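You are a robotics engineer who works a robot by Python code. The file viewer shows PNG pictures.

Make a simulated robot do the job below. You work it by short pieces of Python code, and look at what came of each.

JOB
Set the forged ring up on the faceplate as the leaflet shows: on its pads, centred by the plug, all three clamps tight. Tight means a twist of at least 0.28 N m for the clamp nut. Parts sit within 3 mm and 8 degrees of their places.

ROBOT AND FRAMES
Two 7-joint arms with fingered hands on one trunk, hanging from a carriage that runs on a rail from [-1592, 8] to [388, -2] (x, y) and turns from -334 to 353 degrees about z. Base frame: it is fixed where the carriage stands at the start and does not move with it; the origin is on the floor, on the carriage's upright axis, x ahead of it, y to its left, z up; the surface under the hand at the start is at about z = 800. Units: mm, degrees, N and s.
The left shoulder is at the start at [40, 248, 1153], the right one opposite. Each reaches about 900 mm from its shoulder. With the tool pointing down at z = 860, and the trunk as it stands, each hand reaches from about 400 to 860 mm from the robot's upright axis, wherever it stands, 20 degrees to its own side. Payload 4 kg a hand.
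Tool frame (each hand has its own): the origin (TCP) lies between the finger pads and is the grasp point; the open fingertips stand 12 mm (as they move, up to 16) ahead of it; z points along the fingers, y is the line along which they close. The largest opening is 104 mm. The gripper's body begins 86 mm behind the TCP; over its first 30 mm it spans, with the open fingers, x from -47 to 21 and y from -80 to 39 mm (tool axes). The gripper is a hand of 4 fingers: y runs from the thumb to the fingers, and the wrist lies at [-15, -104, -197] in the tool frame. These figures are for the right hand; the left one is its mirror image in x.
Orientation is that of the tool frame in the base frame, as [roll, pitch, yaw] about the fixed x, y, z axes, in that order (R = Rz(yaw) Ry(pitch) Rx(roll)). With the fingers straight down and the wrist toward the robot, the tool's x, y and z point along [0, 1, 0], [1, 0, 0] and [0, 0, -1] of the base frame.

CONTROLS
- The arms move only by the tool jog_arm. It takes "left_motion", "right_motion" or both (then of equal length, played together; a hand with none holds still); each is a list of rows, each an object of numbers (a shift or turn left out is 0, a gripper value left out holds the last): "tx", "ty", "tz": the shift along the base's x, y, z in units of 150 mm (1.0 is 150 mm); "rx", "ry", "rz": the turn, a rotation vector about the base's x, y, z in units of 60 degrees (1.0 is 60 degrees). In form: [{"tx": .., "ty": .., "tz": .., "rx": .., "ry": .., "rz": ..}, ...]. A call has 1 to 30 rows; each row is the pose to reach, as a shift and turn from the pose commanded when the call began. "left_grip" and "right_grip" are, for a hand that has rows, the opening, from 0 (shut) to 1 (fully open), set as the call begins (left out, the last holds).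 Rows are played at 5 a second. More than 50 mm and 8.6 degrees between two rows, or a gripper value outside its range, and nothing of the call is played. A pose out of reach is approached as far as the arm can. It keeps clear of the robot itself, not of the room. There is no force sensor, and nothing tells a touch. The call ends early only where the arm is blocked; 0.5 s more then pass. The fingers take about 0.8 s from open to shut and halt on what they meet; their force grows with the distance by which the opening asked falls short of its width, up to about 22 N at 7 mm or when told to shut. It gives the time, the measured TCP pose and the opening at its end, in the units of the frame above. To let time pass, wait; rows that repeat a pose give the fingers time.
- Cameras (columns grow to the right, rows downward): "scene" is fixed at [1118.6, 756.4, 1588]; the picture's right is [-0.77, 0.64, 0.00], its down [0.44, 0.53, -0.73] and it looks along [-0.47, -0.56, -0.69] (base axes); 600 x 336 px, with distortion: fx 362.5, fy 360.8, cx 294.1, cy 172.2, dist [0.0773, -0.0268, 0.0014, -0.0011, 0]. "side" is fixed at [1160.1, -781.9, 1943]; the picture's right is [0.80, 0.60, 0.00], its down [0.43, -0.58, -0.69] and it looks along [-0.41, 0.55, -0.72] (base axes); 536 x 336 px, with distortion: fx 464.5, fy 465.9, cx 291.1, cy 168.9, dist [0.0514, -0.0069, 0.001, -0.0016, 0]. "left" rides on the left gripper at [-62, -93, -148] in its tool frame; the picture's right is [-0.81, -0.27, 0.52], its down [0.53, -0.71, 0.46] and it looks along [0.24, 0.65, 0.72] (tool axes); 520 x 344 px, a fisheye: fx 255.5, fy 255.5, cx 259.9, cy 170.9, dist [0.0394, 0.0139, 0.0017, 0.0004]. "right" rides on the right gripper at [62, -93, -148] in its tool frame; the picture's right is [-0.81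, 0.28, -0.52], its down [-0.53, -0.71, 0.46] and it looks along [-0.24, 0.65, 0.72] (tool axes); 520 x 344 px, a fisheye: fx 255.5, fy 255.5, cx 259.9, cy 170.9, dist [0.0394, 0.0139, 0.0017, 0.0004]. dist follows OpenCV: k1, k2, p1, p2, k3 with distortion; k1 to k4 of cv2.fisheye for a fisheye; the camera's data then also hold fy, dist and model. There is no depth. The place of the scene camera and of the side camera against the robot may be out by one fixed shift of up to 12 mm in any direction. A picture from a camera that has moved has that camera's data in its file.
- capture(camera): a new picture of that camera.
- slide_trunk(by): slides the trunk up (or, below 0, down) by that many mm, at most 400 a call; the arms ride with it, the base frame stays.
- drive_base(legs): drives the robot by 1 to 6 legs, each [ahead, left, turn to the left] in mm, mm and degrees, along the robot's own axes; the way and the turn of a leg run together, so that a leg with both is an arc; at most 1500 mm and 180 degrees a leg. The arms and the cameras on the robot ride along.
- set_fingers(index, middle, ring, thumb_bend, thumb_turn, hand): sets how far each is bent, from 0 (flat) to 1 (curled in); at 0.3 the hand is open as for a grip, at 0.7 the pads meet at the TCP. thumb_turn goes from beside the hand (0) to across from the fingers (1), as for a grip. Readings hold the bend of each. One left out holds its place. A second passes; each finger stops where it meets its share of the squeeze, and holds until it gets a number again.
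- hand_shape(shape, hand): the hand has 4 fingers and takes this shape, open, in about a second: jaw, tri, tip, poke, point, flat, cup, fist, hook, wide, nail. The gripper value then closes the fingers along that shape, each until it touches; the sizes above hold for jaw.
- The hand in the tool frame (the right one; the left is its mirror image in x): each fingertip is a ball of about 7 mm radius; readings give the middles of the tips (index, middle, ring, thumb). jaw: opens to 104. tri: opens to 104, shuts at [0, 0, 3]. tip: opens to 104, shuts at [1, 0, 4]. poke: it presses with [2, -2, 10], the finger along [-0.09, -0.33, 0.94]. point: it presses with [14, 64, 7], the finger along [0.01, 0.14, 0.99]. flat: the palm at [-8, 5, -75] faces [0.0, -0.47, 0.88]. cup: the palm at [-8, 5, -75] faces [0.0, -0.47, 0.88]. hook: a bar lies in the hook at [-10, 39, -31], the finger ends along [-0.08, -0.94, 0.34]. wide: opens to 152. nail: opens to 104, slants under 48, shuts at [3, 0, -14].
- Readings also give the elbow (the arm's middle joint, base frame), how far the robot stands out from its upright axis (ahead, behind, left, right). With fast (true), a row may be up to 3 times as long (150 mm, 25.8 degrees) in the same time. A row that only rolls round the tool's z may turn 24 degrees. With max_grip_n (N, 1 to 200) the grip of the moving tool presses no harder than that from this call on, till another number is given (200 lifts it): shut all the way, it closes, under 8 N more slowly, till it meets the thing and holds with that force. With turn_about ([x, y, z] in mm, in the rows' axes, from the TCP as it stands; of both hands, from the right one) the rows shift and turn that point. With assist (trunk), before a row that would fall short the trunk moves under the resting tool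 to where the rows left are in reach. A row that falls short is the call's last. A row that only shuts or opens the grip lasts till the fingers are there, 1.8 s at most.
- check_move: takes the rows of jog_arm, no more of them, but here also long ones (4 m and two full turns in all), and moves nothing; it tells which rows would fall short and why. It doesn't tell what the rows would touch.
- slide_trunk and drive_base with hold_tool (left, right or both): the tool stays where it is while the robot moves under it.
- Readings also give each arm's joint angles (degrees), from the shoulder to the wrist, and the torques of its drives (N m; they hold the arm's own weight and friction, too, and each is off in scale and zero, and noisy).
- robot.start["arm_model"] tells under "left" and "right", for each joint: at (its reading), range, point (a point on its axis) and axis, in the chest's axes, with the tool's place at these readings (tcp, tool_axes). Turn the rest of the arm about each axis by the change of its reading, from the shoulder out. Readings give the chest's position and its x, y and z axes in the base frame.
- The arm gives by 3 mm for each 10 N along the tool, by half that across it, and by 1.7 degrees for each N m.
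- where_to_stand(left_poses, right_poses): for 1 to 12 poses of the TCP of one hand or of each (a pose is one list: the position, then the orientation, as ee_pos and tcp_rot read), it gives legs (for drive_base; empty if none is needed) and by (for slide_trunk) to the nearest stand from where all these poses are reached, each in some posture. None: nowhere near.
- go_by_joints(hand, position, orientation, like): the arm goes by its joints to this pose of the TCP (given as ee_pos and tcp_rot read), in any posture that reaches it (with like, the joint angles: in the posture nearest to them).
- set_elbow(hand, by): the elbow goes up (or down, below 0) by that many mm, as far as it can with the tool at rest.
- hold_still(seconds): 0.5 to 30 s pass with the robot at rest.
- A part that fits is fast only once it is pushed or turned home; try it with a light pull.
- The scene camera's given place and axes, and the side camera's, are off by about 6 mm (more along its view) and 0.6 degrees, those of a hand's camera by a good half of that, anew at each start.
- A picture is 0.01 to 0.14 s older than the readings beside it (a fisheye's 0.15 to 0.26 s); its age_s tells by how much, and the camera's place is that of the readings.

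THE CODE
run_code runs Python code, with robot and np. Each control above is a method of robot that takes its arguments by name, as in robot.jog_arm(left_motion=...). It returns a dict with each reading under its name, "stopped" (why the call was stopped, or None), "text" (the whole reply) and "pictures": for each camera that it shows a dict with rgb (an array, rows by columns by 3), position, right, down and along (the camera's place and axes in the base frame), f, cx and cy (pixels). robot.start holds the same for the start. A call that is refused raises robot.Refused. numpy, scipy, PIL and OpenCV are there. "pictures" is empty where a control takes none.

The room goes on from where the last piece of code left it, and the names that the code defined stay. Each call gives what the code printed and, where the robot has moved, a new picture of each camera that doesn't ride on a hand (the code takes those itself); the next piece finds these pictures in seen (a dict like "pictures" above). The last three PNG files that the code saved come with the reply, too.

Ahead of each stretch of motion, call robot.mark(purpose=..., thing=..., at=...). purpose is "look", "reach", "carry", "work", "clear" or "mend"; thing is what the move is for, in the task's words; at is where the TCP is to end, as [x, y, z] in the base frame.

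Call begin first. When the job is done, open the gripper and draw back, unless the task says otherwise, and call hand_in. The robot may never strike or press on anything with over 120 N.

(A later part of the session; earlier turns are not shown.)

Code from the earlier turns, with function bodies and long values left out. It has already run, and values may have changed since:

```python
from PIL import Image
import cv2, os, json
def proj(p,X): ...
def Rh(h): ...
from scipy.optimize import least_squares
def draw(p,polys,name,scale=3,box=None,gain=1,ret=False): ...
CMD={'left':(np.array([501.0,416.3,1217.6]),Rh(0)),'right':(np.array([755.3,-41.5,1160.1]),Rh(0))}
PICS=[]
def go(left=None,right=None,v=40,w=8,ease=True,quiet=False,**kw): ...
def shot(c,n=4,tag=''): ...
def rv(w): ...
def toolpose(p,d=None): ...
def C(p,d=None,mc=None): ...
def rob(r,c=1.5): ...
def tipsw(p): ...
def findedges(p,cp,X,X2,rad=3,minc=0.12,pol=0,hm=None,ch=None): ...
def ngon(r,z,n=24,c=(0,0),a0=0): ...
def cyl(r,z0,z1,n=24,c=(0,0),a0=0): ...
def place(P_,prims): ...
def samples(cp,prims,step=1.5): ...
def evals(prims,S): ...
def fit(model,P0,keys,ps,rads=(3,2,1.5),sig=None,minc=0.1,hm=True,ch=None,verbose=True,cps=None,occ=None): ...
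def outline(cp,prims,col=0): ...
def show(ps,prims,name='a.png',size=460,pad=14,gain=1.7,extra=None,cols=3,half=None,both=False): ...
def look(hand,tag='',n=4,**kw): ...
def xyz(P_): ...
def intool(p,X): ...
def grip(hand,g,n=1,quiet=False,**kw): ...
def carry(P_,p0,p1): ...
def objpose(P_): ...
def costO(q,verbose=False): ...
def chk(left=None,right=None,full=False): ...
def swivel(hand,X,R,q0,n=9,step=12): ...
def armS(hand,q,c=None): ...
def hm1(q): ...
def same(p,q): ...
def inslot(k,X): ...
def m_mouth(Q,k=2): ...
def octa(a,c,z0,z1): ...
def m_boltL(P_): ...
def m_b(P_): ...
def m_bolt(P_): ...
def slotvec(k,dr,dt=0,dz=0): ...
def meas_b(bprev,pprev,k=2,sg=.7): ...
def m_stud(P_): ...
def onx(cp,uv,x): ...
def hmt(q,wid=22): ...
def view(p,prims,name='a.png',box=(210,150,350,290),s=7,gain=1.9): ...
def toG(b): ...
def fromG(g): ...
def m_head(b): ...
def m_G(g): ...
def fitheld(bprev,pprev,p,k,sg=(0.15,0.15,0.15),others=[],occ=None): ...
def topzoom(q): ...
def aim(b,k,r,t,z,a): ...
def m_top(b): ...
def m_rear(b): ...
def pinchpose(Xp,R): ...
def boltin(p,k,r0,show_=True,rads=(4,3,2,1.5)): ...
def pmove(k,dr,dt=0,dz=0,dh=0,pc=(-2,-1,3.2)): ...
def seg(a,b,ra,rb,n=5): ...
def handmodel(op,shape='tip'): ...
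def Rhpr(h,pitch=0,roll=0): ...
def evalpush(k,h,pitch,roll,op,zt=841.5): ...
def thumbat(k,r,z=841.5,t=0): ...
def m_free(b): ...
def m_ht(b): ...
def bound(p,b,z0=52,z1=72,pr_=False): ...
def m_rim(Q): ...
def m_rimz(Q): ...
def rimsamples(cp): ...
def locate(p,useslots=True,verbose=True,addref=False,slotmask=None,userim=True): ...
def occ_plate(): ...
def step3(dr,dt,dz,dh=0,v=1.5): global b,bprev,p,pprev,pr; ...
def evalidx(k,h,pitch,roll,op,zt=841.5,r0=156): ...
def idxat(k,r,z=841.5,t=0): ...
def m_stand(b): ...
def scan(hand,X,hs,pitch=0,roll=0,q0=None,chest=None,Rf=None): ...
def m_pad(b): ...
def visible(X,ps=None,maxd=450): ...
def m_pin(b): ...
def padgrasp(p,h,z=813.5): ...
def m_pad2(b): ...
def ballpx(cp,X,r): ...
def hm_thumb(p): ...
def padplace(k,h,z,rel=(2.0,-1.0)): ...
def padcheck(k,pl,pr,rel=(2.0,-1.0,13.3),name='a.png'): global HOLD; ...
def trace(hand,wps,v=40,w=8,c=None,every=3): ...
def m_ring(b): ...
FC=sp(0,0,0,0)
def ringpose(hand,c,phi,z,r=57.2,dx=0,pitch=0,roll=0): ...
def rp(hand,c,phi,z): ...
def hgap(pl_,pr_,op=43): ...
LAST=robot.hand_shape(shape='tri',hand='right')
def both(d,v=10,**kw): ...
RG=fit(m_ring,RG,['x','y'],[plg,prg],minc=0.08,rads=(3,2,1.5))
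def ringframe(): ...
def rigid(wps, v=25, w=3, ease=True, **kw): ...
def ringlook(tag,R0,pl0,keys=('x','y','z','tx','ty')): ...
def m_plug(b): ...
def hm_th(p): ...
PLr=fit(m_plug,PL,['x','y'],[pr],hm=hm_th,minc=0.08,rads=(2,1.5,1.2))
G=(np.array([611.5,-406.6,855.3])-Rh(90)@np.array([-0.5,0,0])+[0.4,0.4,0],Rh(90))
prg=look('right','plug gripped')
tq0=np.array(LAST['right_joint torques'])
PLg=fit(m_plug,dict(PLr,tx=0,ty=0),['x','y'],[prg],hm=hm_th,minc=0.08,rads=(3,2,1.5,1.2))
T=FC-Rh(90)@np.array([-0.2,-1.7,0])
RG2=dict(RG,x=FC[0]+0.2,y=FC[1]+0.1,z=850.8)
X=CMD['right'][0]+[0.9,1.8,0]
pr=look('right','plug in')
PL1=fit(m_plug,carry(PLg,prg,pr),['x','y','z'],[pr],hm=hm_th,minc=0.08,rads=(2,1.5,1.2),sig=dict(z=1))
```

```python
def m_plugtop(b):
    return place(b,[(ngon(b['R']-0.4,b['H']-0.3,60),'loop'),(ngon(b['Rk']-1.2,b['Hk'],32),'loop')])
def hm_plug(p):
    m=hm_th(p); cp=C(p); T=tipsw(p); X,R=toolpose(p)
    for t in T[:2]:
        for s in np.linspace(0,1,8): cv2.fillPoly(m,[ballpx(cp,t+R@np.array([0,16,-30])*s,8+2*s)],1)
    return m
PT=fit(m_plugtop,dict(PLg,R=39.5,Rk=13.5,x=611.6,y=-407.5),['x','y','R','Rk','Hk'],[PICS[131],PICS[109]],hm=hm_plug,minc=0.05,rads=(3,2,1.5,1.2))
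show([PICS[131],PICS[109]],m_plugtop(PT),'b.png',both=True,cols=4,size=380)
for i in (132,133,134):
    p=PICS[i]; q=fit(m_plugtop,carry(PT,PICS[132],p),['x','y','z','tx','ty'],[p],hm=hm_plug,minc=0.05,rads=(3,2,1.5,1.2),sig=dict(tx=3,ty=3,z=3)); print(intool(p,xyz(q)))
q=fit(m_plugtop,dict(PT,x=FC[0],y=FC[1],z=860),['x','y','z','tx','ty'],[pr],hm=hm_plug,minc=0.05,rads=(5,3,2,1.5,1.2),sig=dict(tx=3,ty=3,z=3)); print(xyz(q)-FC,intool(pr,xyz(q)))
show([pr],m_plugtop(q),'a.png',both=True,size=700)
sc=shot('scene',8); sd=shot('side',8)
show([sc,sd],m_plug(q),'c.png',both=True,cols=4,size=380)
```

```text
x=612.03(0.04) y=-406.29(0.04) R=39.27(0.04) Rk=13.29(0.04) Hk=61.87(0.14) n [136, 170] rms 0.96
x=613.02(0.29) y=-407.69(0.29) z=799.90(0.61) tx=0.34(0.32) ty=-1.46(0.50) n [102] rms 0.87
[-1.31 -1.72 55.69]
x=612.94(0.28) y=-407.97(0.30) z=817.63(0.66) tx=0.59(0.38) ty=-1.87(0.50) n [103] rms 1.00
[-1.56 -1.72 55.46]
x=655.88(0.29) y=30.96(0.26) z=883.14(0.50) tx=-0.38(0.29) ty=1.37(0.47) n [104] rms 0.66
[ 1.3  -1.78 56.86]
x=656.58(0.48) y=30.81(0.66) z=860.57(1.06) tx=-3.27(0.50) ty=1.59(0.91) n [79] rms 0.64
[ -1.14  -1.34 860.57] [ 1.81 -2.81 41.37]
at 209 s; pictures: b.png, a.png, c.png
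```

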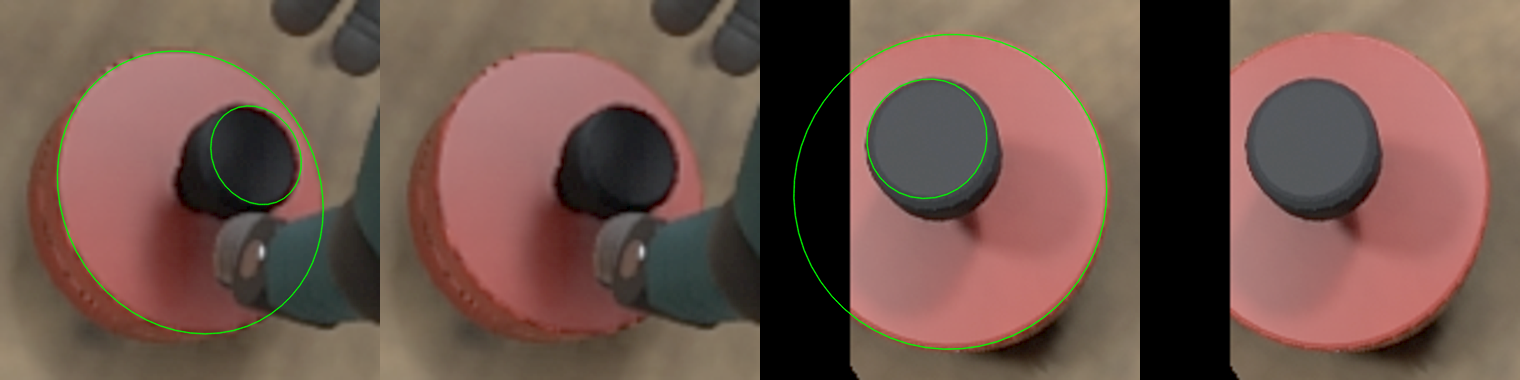

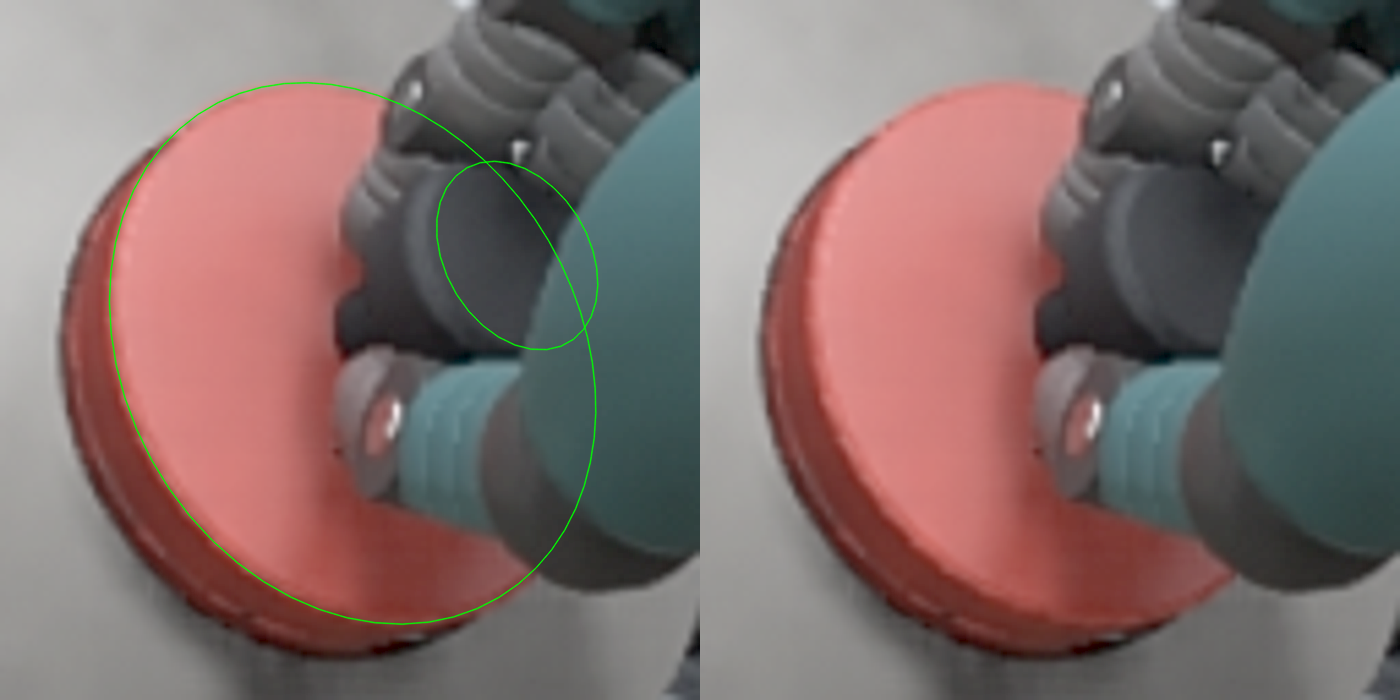

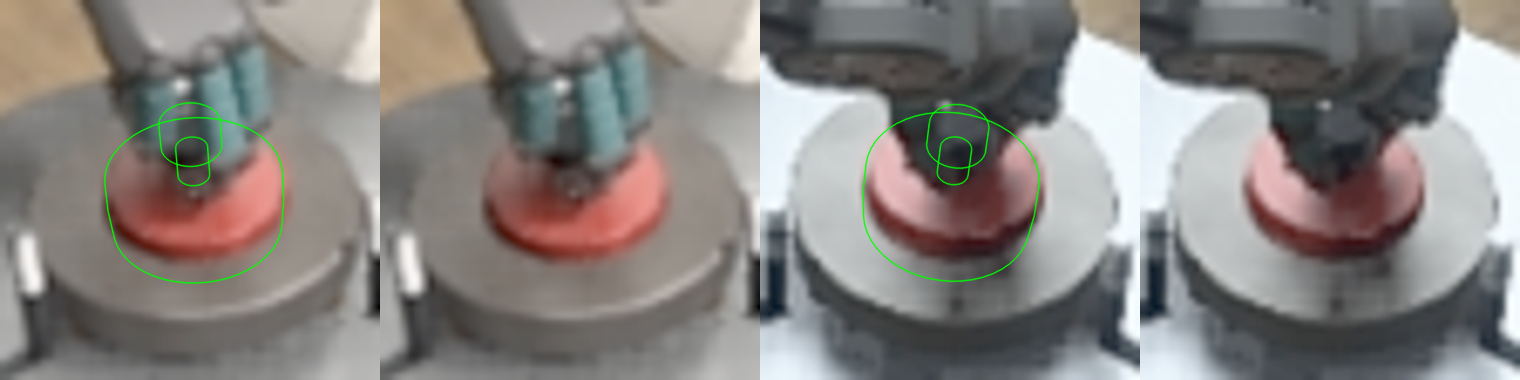

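```python
robot.mark(purpose='mend',thing='red plug caught on the edge of the bore: free it and line it up',at=[float(v) for v in CMD['right'][0]+[0,0,6]])
go(right=[(CMD['right'][0]+[0,-1.0,6],90,2.5)])
pr=look('right','plug freed')
def pluglook(q,pr,name='a.png',ringfit=True):
    q=fit(m_plugtop,q,['x','y','z','tx','ty'],[pr],hm=hm_plug,minc=0.05,rads=(4,3,2,1.5,1.2),sig=dict(tx=3,ty=3,z=3)); 
    pm=np.zeros((344,520),np.uint8); cv2.fillPoly(pm,[cv2.convexHull(np.int32(proj(C(pr),m_plug(dict(q,R=41))[0][0])))],1)
    rg=fit(m_ring,RG2,['x','y'],[pr],hm=lambda p:hm_plug(p)|pm,minc=0.08,rads=(2,1.5,1.2))
    X,R=objpose(q)
    print('plug bottom',X-FC,'shoulder',X+R@[0,0,14]-FC,'in tool',intool(pr,X),'ring',xyz(rg)-FC)
    show([pr],m_plugtop(q)+m_ring(rg)[1:],name,both=True,size=700); return q
PT['Hk']=60.8; PT['Rk']=13.8
q=pluglook(dict(q,z=q['z']+4,Hk=60.8,Rk=13.8),pr)
```

```text
t 210.1 right [658.6  33.2 906.1] h 89.8 open 13.8 err [ 0.18 -1.46  0.1 ] [-0.  -0.2 -0.2] 
     q [94.7, 16.3, -122.4, 78.0, -42.3, 33.6, 122.1] elb [481.5, -315.1, 1267.7] chest [121.3, -0.7, 1258.4] 
     tips [[7.6, 12.4, 3.7], [-8.4, 10.7, 4.1], [-25.0, -4.8, -64.5], [0.4, -13.2, 2.2]] turn [30.0, -70.0]
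pic 138 tex 201 edges 139 rms 0.71 tool [658.94  33.51 906.59] -cmd [ 0.52 -1.15  0.59] sd [0.06 0.07 0.09] rot [ 0.   -0.03 -0.33]
x=656.61(0.49) y=29.99(0.73) z=866.66(1.23) tx=-3.99(0.53) ty=1.22(0.99) n [78] rms 0.65
x=657.46(0.07) y=32.20(0.08) n [120] rms 0.87
plug bottom [ -1.11  -2.17 866.66] shoulder [ -0.81  -1.2  880.63] in tool [ 2.33 -3.54 39.93] ring [ -0.26   0.05 850.8 ]
at 210 s; pictures: scene, side, a.png
```

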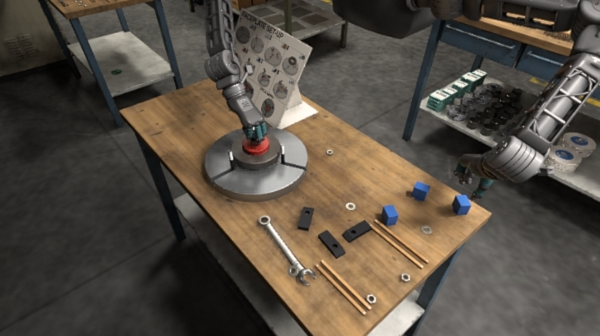

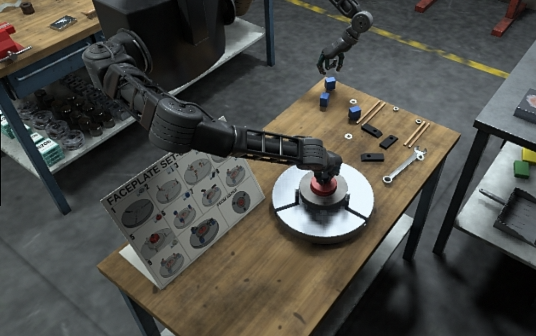

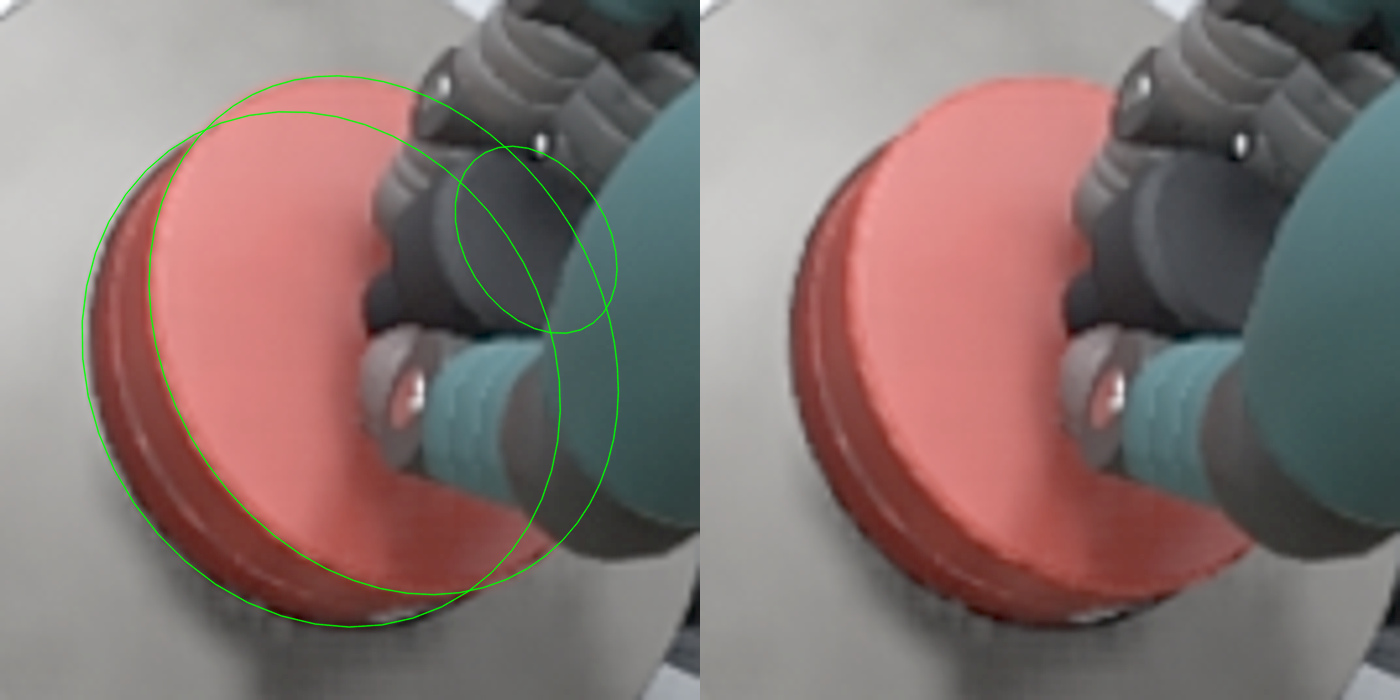

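```python
def crop(p,X,half,size=500,gain=1.8):
    cp=C(p); c=np.round(proj(cp,np.array([X],float))[0]).astype(int)
    im=draw(cp,[],None,size/(2*half),(c[0]-half,c[1]-half,c[0]+half,c[1]+half),gain,True); return cv2.resize(im,(size,size))
X=(611.6,-406.4,825)
a=[crop(PICS[i],X,h) for i,h in ((108,38),(110,38),(126,24))]
b=[crop(PICS[109],(611.6,-406.4,855),40,gain=2.2),crop(PICS[131],X,52),crop(PICS[133],(611.6,-406.4,840),58)]
Image.fromarray(np.vstack([np.hstack(a),np.hstack(b)])).save('a.png')
```

```text
at 210 s; pictures: a.png
```

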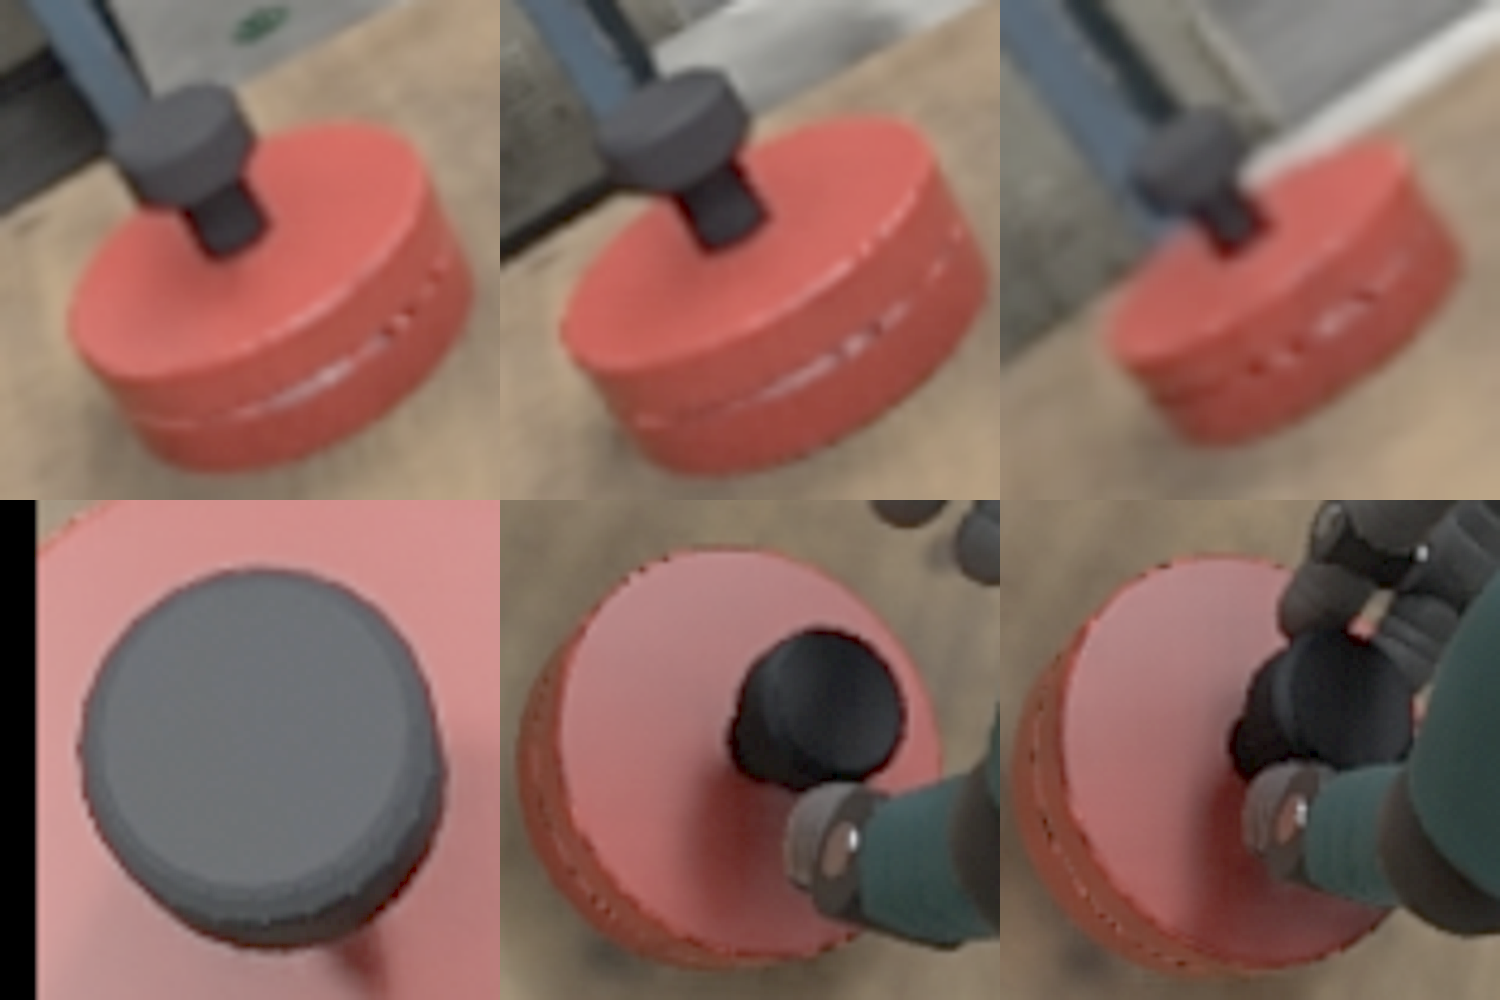

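```python
def m_plug2(b,low=True,top=True):
    c=b['c']; ck=b['ck']
    body=np.r_[ngon(b['R0'],0,60),cyl(b['R'],b['H0'],b['H']-c,60),ngon(b['R']-c,b['H'],60)] if low else np.r_[cyl(b['R'],b['H']-13,b['H']-c,60),ngon(b['R']-c,b['H'],60)]
    pr_=[(body,'hull'),(np.r_[ngon(b['Rk']-ck,b['Hk0'],40),cyl(b['Rk'],b['Hk0']+ck,b['Hk']-ck,40),ngon(b['Rk']-ck,b['Hk'],40)],'hull2'),(cyl(b['Rs'],b['H'],b['Hk0'],24),'hull3')]
    return pr_
def silh(cp,V):
    uv=proj(cp,V); idx=cv2.convexHull(np.float32(uv),returnPoints=False)[:,0]; return idx
def fit2(parts,P0,keys,ps,rads=(2,1.5,1.2),sig=None,minc=0.05,hm=None,verbose=True,name=None,size=700,half=None):
    # parts(P)-> list of (verts,kind,keep) ; keep(X,uv,cp,P)->bool mask ; no mutual hiding but what keep does
    P_=dict(P0); sig=sig or {}; cps=[C(p) for p in ps]; hms=[hm(p) if hm else None for p in ps]
    for rad in rads:
        obs=[]; pr_=parts(P_)
        for p,cp,h_ in zip(ps,cps,hms):
            for m,(V,k,keep,ch) in enumerate(pr_):
                S=samples(cp,[(V,k)],1.0)
                if not S: continue
                X,T=evals([(V,k)],S); ok,uv,n=findedges(p,cp,X,X+T*0.01,rad,minc,hm=h_,ch=ch)
                if keep: ok&=keep(X,proj(cp,X),cp,P_)
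                if ok.any(): obs.append((cp,m,[s for s,o in zip(S,ok) if o],uv[ok],n[ok],p['id']))
        def f(x):
            Q=dict(P_); Q.update(zip(keys,x)); pr_=parts(Q)
            r=[rob(np.sum((proj(cp,evals([pr_[m][:2]],S)[0])-uv)*n,1)/0.35,1.2) for cp,m,S,uv,n,i in obs]
            return np.concatenate(r+[np.array([(Q[k]-P0[k])/sig.get(k,10) for k in keys])])
        s=least_squares(f,np.array([P_[k] for k in keys],float),max_nfev=20); P_.update(zip(keys,[float(v) for v in s.x]))
    sd=np.sqrt(np.diag(np.linalg.inv(s.jac.T@s.jac)))*1.5
    if verbose: print(' '.join('%s=%.2f(%.2f)'%(k,P_[k],e) for k,e in zip(keys,sd)),'n',sum(len(o[2]) for o in obs),'rms %.2f'%np.sqrt(np.mean(s.fun**2)))
    if name:
        ims=[]; pr_=parts(P_)
        for p,cp in zip(ps,cps):
            uv=proj(cp,np.vstack([a[0] for a in pr_])); c=np.round((uv.min(0)+uv.max(0))/2).astype(int); h=half or int(np.ceil((uv.max(0)-uv.min(0)).max()/2+8)); sc=size/(2*h)
            im=draw(cp,[],None,sc,(c[0]-h,c[1]-h,c[0]+h,c[1]+h),1.8,True); im=np.ascontiguousarray(cv2.resize(im,(size,size)))
            for o in obs:
                if o[5]!=p['id']: continue
                mu=proj(cp,evals([pr_[o[1]][:2]],o[2])[0])
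                for u,col in ((mu,(0,255,0)),(o[3],(255,255,0))):
                    for a in (u-(c-h)+0.5)*sc: cv2.circle(im,(int(a[0]),int(a[1])),1,col,-1)
            ims.append(im)
        cols=min(len(ims),max(1,1500//size))
        while len(ims)%cols: ims.append(np.zeros_like(ims[0]))
        Image.fromarray(np.vstack([np.hstack(ims[i:i+cols]) for i in range(0,len(ims),cols)])).save(name)
    return P_
def inhull(cp,V,uv,m=1.5):
    H_=cv2.convexHull(np.float32(proj(cp,V))); return np.array([cv2.pointPolygonTest(H_,(float(a),float(b)),True)>-m for a,b in uv])
def facing(X,cp,P_,lim=0.25):
    o,R=objpose(P_); d=(X-o)@R; d[:,2]=0; d=d@R.T; d/=np.linalg.norm(d,axis=1)[:,None]; v=cp['position']-X; v[:,2]=0; v/=np.linalg.norm(v,axis=1)[:,None]; return np.sum(d*v,1)>lim
def plugparts(b):
    (B,_),(K,_),(S,_)=place(b,m_plug2(b)); rim=place(b,[(ngon(b['R']-0.3,b['H']-b['c']+0.3,60),0),(ngon(b['Rk']-b['ck']*0.2,b['Hk']-b['ck']*0.8,40),0)])
    return [(B,'hull',lambda X,uv,cp,P_:~inhull(cp,K,uv)&(X[:,2]>P_.get('zmin',0)),None),(K,'hull',lambda X,uv,cp,P_:~inhull(cp,S,uv,1.0)|(X[:,2]>P_['z']+P_['Hk0']+4),None),(S,'hull',lambda X,uv,cp,P_:~inhull(cp,K,uv),None),
            (rim[0][0],'loop',lambda X,uv,cp,P_:facing(X,cp,P_,0.4),None)]
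PP=dict(x=611.7,y=-406.4,z=800,R=39.5,R0=38,H0=2,H=30,c=0.8,Rk=14,ck=1.5,Hk=59.5,Hk0=48,Rs=7,tx=0,ty=0)
ps=[PICS[i] for i in (108,110,114,109,111,131)]
PP=fit2(plugparts,PP,['x','y','R','R0','H','Rk','Hk','Hk0','Rs'],ps,hm=hm_plug,name='a.png',size=500)
```

```text
x=612.04(0.02) y=-405.95(0.02) R=39.31(0.02) R0=37.21(0.12) H=29.20(0.05) Rk=13.88(0.02) Hk=59.48(0.07) Hk0=46.67(0.13) Rs=7.54(0.08) n 1730 rms 0.79
at 210 s; pictures: a.png
```

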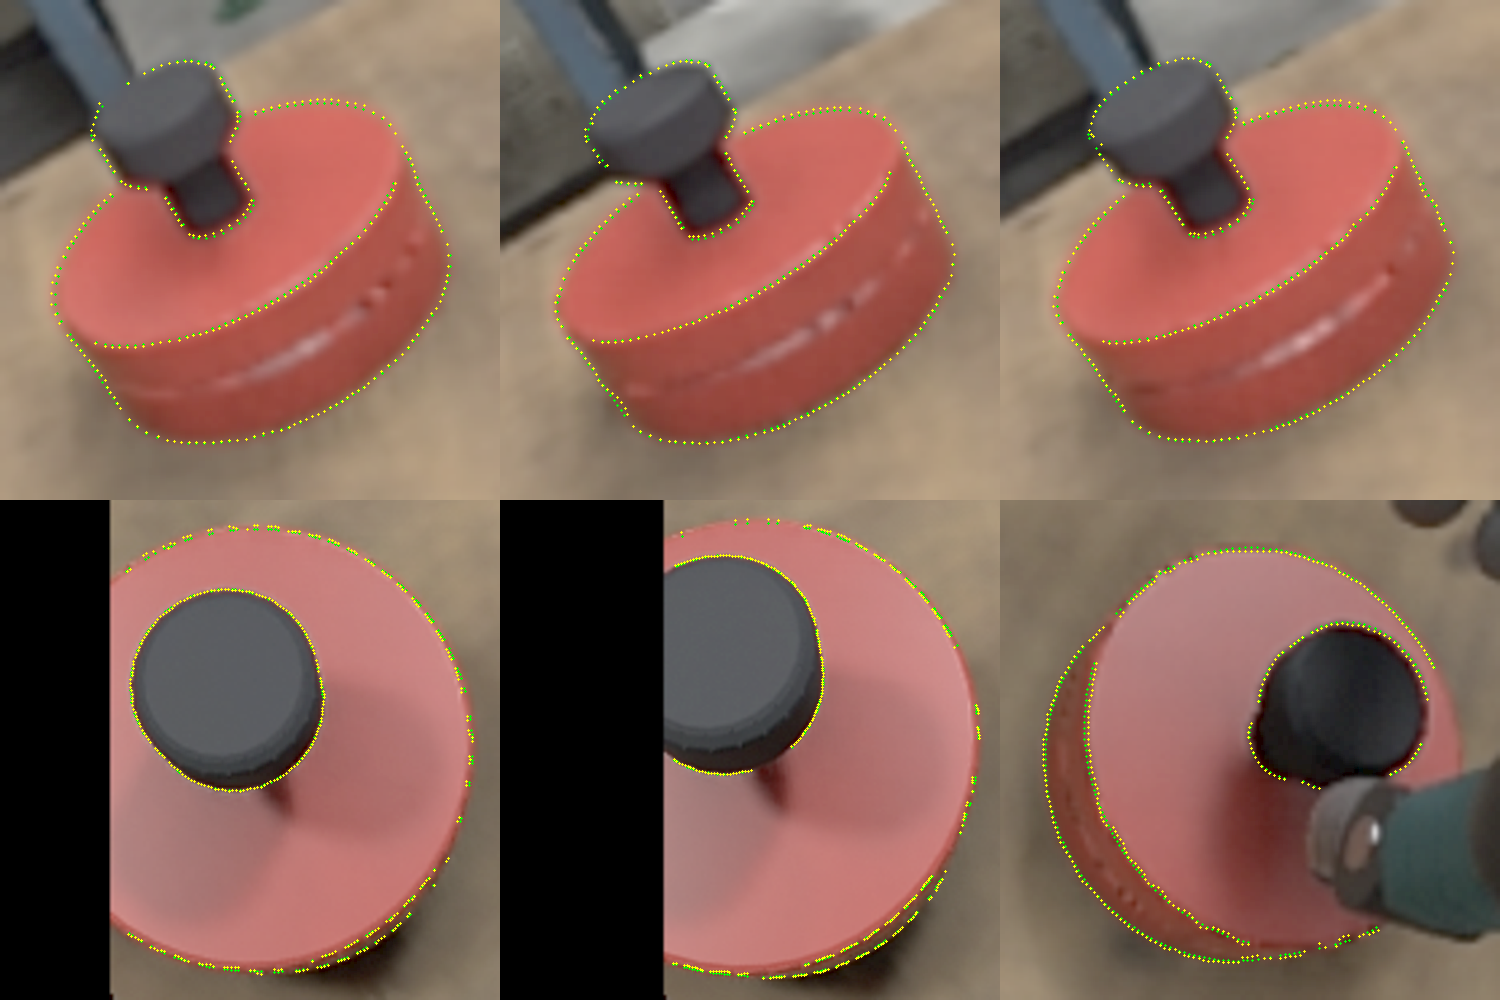

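```python
res={}
for i,rel in ((131,None),(132,(0,-1,55.6)),(133,(0,-1,55.6)),(134,(0,-1,56)),(135,(1,-2,41.5)),(138,(1,-2,41.5))):
    p=PICS[i]; X,R=toolpose(p); x=X+R@np.array(rel) if rel else xyz(PP)
    q=dict(PP,x=x[0],y=x[1],z=x[2],tx=-2 if i>134 else 0,ty=0,zmin=877 if i>134 else 0)
    q=fit2(plugparts,q,['x','y','z','tx','ty'],[p],rads=(3,2,1.5,1.2),hm=hm_plug,sig=dict(tx=3,ty=3,z=2),name='p%d.png'%i,size=600); res[i]=q
    o,Ro=objpose(q); print('   ',i,'bottom in tool',intool(p,o),'grip level',intool(p,o+Ro@[0,0,52 if i<135 else 38]),'bottom-FC',o-FC)
Image.fromarray(np.hstack([np.array(Image.open('p%d.png'%i)) for i in (134,138)])).save('a.png')
```

```text
x=611.99(0.11) y=-406.14(0.12) z=799.53(0.23) tx=-0.38(0.15) ty=0.37(0.17) n 321 rms 0.81
    131 bottom in tool [-1.53 -0.67 85.46] grip level [-1.6   0.09 33.46] bottom-FC [ -45.72 -438.3   799.53]
x=611.67(0.10) y=-407.28(0.14) z=798.56(0.30) tx=-0.14(0.20) ty=1.74(0.23) n 270 rms 0.78
    132 bottom in tool [ 0.04 -1.32 57.03] grip level [-1.58 -1.1   5.05] bottom-FC [ -46.05 -439.44  798.56]
x=610.90(0.10) y=-407.98(0.13) z=815.29(0.30) tx=-0.94(0.21) ty=2.39(0.23) n 266 rms 0.79
    133 bottom in tool [ 0.48 -1.75 57.8 ] grip level [-1.71 -0.79  5.85] bottom-FC [ -46.82 -440.14  815.29]
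x=656.33(0.10) y=29.76(0.13) z=885.58(0.28) tx=-1.37(0.18) ty=0.70(0.21) n 272 rms 0.71
    134 bottom in tool [ 0.85 -2.98 54.42] grip level [ 0.23 -1.74  2.44] bottom-FC [ -1.39  -2.4  885.58]
x=657.84(0.30) y=32.02(0.56) z=860.43(0.70) tx=-2.58(0.46) ty=0.34(0.51) n 134 rms 0.62
    135 bottom in tool [ 0.55 -1.59 41.51] grip level [0.29 0.12 3.55] bottom-FC [  0.13  -0.13 860.43]
x=657.40(0.28) y=31.71(0.38) z=865.23(0.47) tx=-3.24(0.33) ty=0.93(0.45) n 137 rms 0.59
    138 bottom in tool [ 1.55 -1.81 41.36] grip level [0.92 0.35 3.43] bottom-FC [ -0.32  -0.45 865.23]
at 210 s; pictures: p135.png, p138.png, a.png
```

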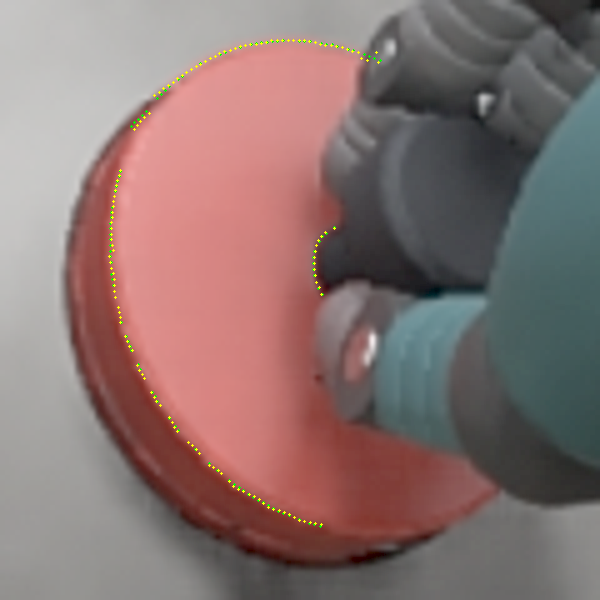

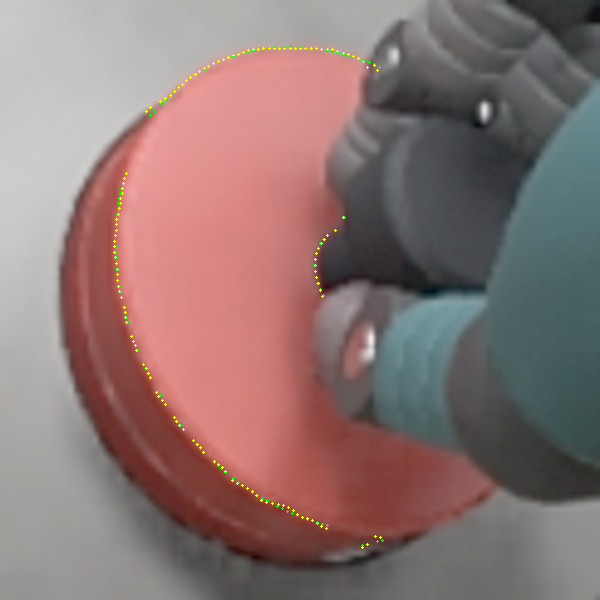

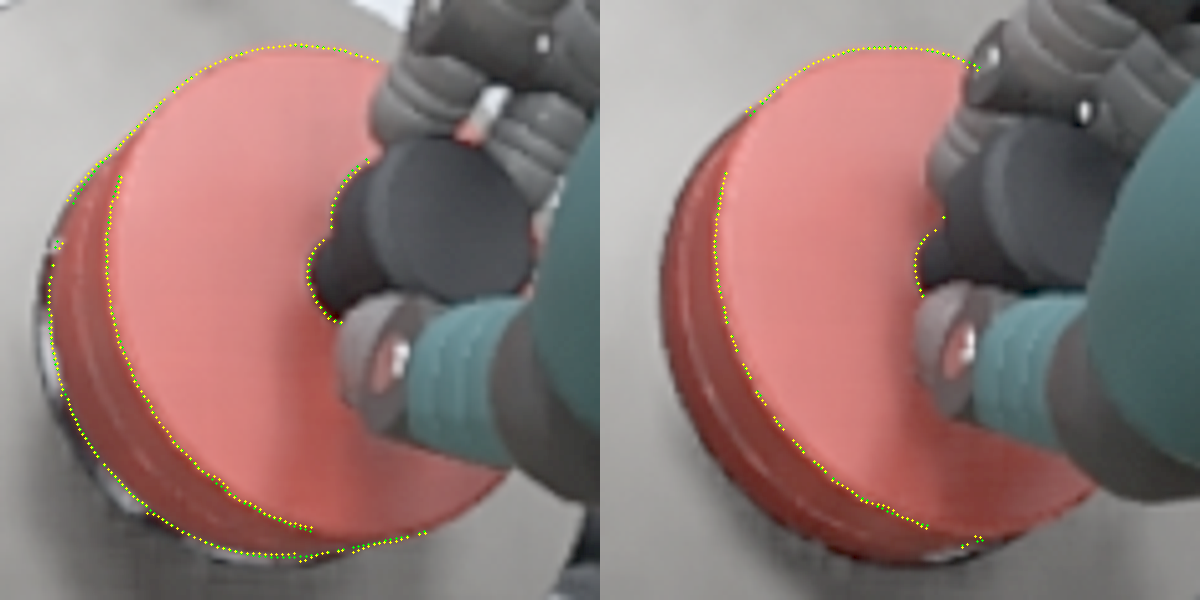

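```python
X,R=CMD['right']
go(right=[(X+[-0.2,-2.1,0],rv([2.9,-0.4,0])@R)],v=1.5,w=1.5)
def pluglook(tag,q0,p0,zmin=877):
    p=look('right',tag); q=dict(carry(q0,p0,p),zmin=zmin)
    q=fit2(plugparts,q,['x','y','z','tx','ty'],[p],rads=(3,2,1.5,1.2),hm=hm_plug,sig=dict(tx=3,ty=3,z=2),name='a.png',size=700)
    o,Ro=objpose(q); print('bottom in tool',intool(p,o),'grip level',intool(p,o+Ro@[0,0,38]),'bottom-FC',o-FC,'seam',o+Ro@[0,0,14]-FC, LAST['right_joint torques']); return q,p
q,pr=pluglook('plug levelled',res[138],PICS[138])
```

```text
t 211.8 right [656.9  32.3 906. ] h 89.8 open 13.9 err [-1.32 -0.26  0.  ] [ 0.    0.3  -0.19] 
     q [92.9, 18.6, -120.4, 78.8, -41.5, 33.0, 119.3] elb [476.0, -328.5, 1258.4] chest [121.5, -0.8, 1258.4] 
     tips [[7.6, 12.4, 3.7], [-8.5, 10.0, 2.3], [-25.0, -4.8, -64.5], [0.4, -14.0, 1.7]] turn [30.0, -80.0]
pic 139 tex 193 edges 140 rms 0.70 tool [657.68  32.03 906.71] -cmd [-0.53 -0.53  0.71] sd [0.06 0.07 0.09] rot [-0.06  0.44 -0.27]
x=657.08(0.27) y=31.38(0.41) z=866.26(0.47) tx=-0.84(0.35) ty=-0.24(0.46) n 139 rms 0.62
bottom in tool [ 0.57 -2.65 40.36] grip level [ 0.76 -0.21  2.44] bottom-FC [ -0.64  -0.78 866.26] seam [ -0.69  -0.57 880.26] [31.35, -1.94, 8.01, -1.25, 1.1, -0.51, 0.16]
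at 212 s; pictures: scene, side, a.png
```

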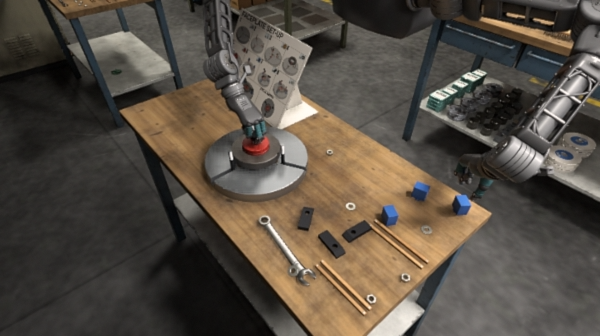

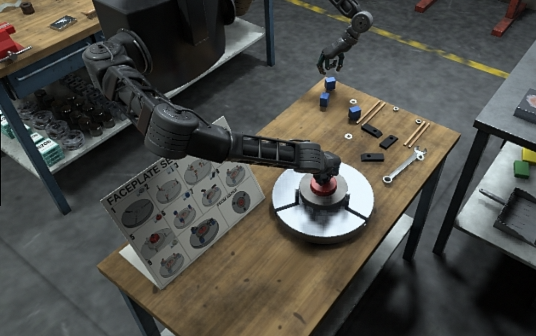

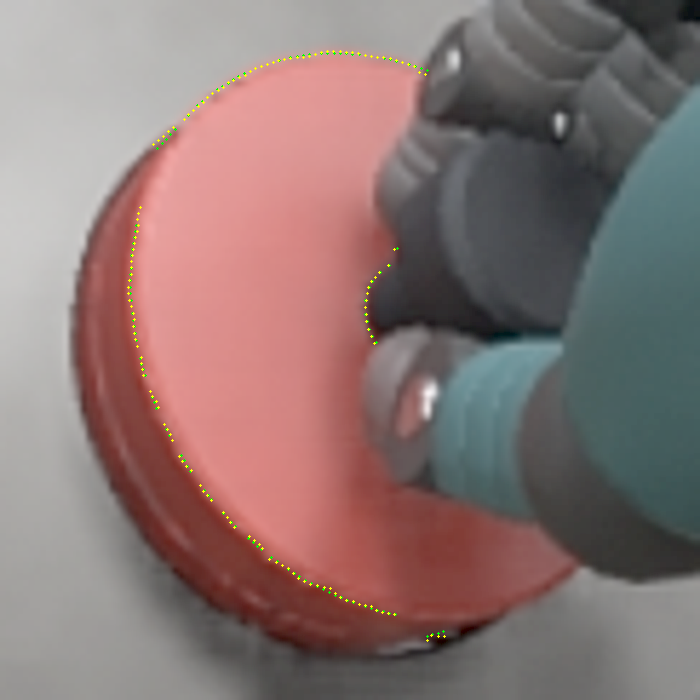

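```python
robot.mark(purpose='carry',thing='red plug into the ring over the centre pin',at=[float(FC[0]),float(FC[1]),877.0])
X,R=CMD['right']
go(right=[(X+[0.4,0.2,-2],R),(X+[0.4,0.2,-10],R)],v=2)
q,pr=pluglook('plug lower',q,pr)
```

```text
t 213.7 right [656.6  31.8 896. ] h 89.8 open 13.9 err [-2.02 -0.96  0.  ] [ 0.    0.3  -0.19] 
     q [91.7, 18.3, -120.3, 77.9, -41.5, 32.7, 118.5] elb [475.7, -328.5, 1253.2] chest [121.5, -1.0, 1258.4] 
     tips [[7.6, 12.4, 3.7], [-8.5, 10.0, 2.3], [-25.0, -4.8, -64.5], [0.4, -14.0, 1.7]] turn [30.0, -80.0]
pic 140 tex 185 edges 138 rms 0.70 tool [658.66  32.18 897.04] -cmd [ 0.04 -0.58  1.04] sd [0.05 0.07 0.09] rot [-0.07  0.46 -0.26]
x=657.75(0.28) y=32.46(0.53) z=856.09(0.62) tx=0.26(0.43) ty=0.51(0.48) n 136 rms 0.59
bottom in tool [ 0.87 -1.75 40.92] grip level [ 0.57 -0.05  2.96] bottom-FC [  0.03   0.3  856.09] seam [  0.16   0.23 870.09] [30.94, -1.43, 8.34, -0.74, 0.97, -0.74, 0.15]
at 214 s; pictures: scene, side, a.png
```

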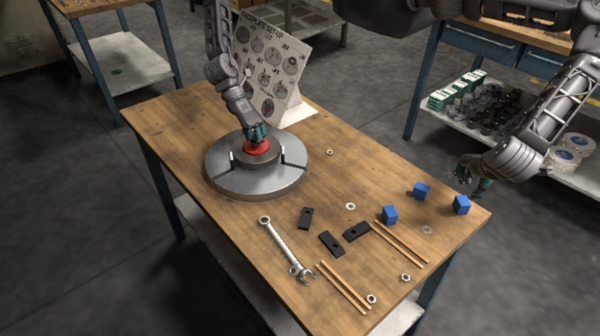

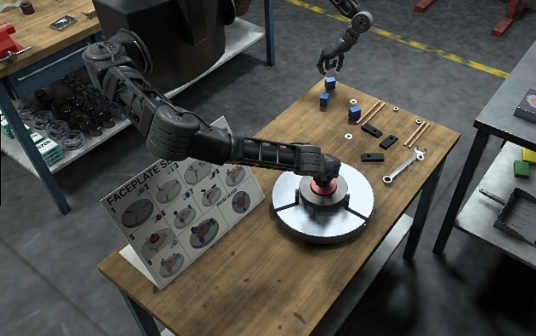

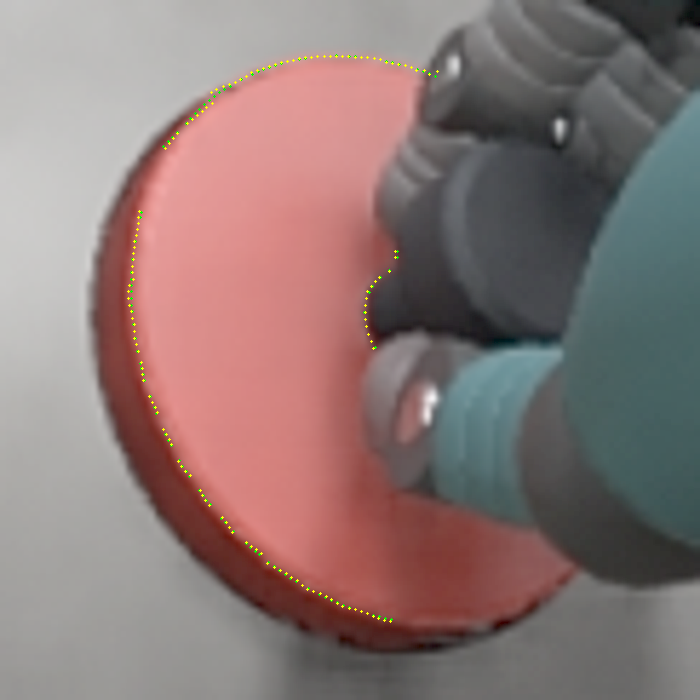

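```python
X,R=CMD['right']
go(right=[(X+[0,0,-11.5],R)],v=2.5)
p=look('right','plug on pin'); X1,R1=toolpose(p); print(X1-FC, LAST['right_joint torques'])
qq=carry(q,pr,p); print(xyz(qq)-FC)
draw(C(p),outline(C(p),[(a[0],a[1]) for a in plugparts(qq)[1:]])+[(np.r_[m_ring(RG2)[1][0],m_ring(RG2)[1][0][:1]],1)],'a.png',7,(170,160,310,300),1.7)
```

```text
t 215.6 right [657.7  31.9 883.8] h 89.9 open 13.8 err [-0.92 -0.86 -0.7 ] [-0.2   0.   -0.09] 
     q [90.3, 17.7, -120.5, 76.8, -41.8, 32.1, 117.7] elb [477.1, -326.9, 1245.0] chest [121.4, -1.2, 1258.4] 
     tips [[9.1, 11.3, 3.0], [-9.1, 9.4, 3.2], [-25.0, -4.8, -64.5], [0.4, -14.0, 1.7]] turn [30.0, -70.0]
pic 141 tex 170 edges 138 rms 0.70 tool [658.33  31.92 884.95] -cmd [-0.29 -0.83  0.45] sd [0.05 0.06 0.08] rot [-0.22  0.19 -0.25]
[  0.61  -0.23 884.95] [30.97, -2.04, 8.85, -1.27, 1.14, -1.04, 0.09]
[ -0.11  -0.06 843.99]
at 216 s; pictures: scene, side, a.png
```

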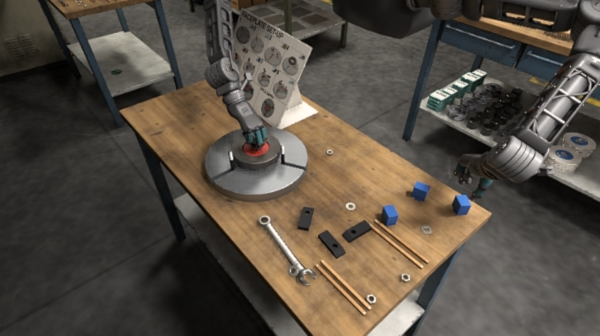

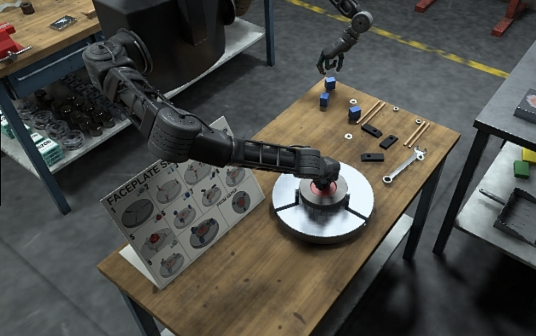

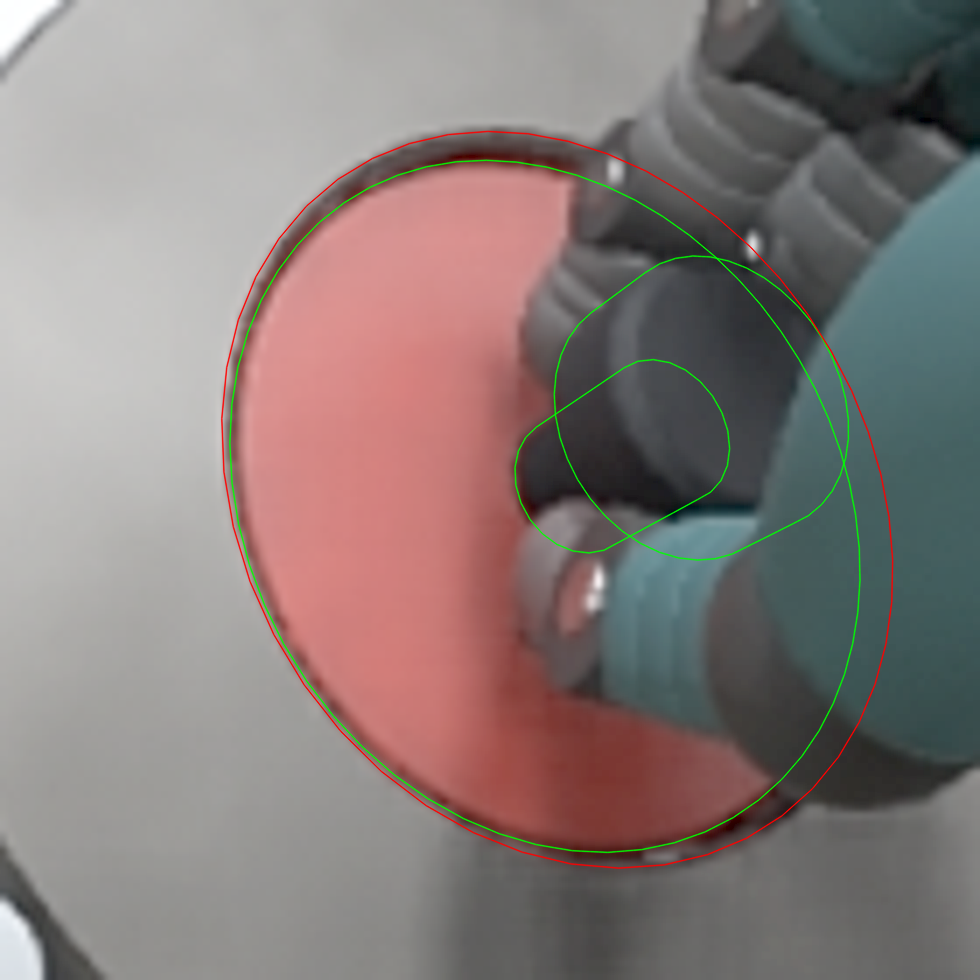

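```python
X,R=CMD['right']
go(right=[(X+[0,0,-10],R)],v=2.5)
p=look('right','plug seated'); X1,R1=toolpose(p); print(X1-FC, LAST['right_joint torques'])
qq=carry(q,pr,p); print(xyz(qq)-FC)
draw(C(p),outline(C(p),[(a[0],a[1]) for a in plugparts(dict(qq,z=835.9))[1:]])+[(np.r_[m_ring(RG2)[1][0],m_ring(RG2)[1][0][:1]],1)],'a.png',7,(170,160,310,300),1.7)
```

```text
t 217.3 right [659.1  31.4 877.7] h 89.9 open 14.4 err [ 0.48 -1.36  3.2 ] [-0.2   0.   -0.09] 
     q [89.4, 17.6, -120.4, 76.1, -41.8, 31.9, 117.0] elb [477.4, -321.7, 1238.6] chest [120.5, -1.8, 1259.5] 
     tips [[9.6, 11.0, 2.8], [-8.6, 9.9, 2.5], [-25.0, -4.8, -64.5], [0.4, -14.0, 1.7]] turn [30.0, -70.0]
pic 142 tex 137 edges 137 rms 0.71 tool [658.62  31.67 878.42] -cmd [ 0.   -1.09  3.92] sd [0.05 0.07 0.08] rot [-0.15  0.18 -0.22]
[  0.9   -0.49 878.42] [26.89, -2.52, 6.08, -1.97, 0.51, -1.29, 0.02]
[  0.2   -0.27 837.46]
at 217 s; pictures: scene, side, a.png
```

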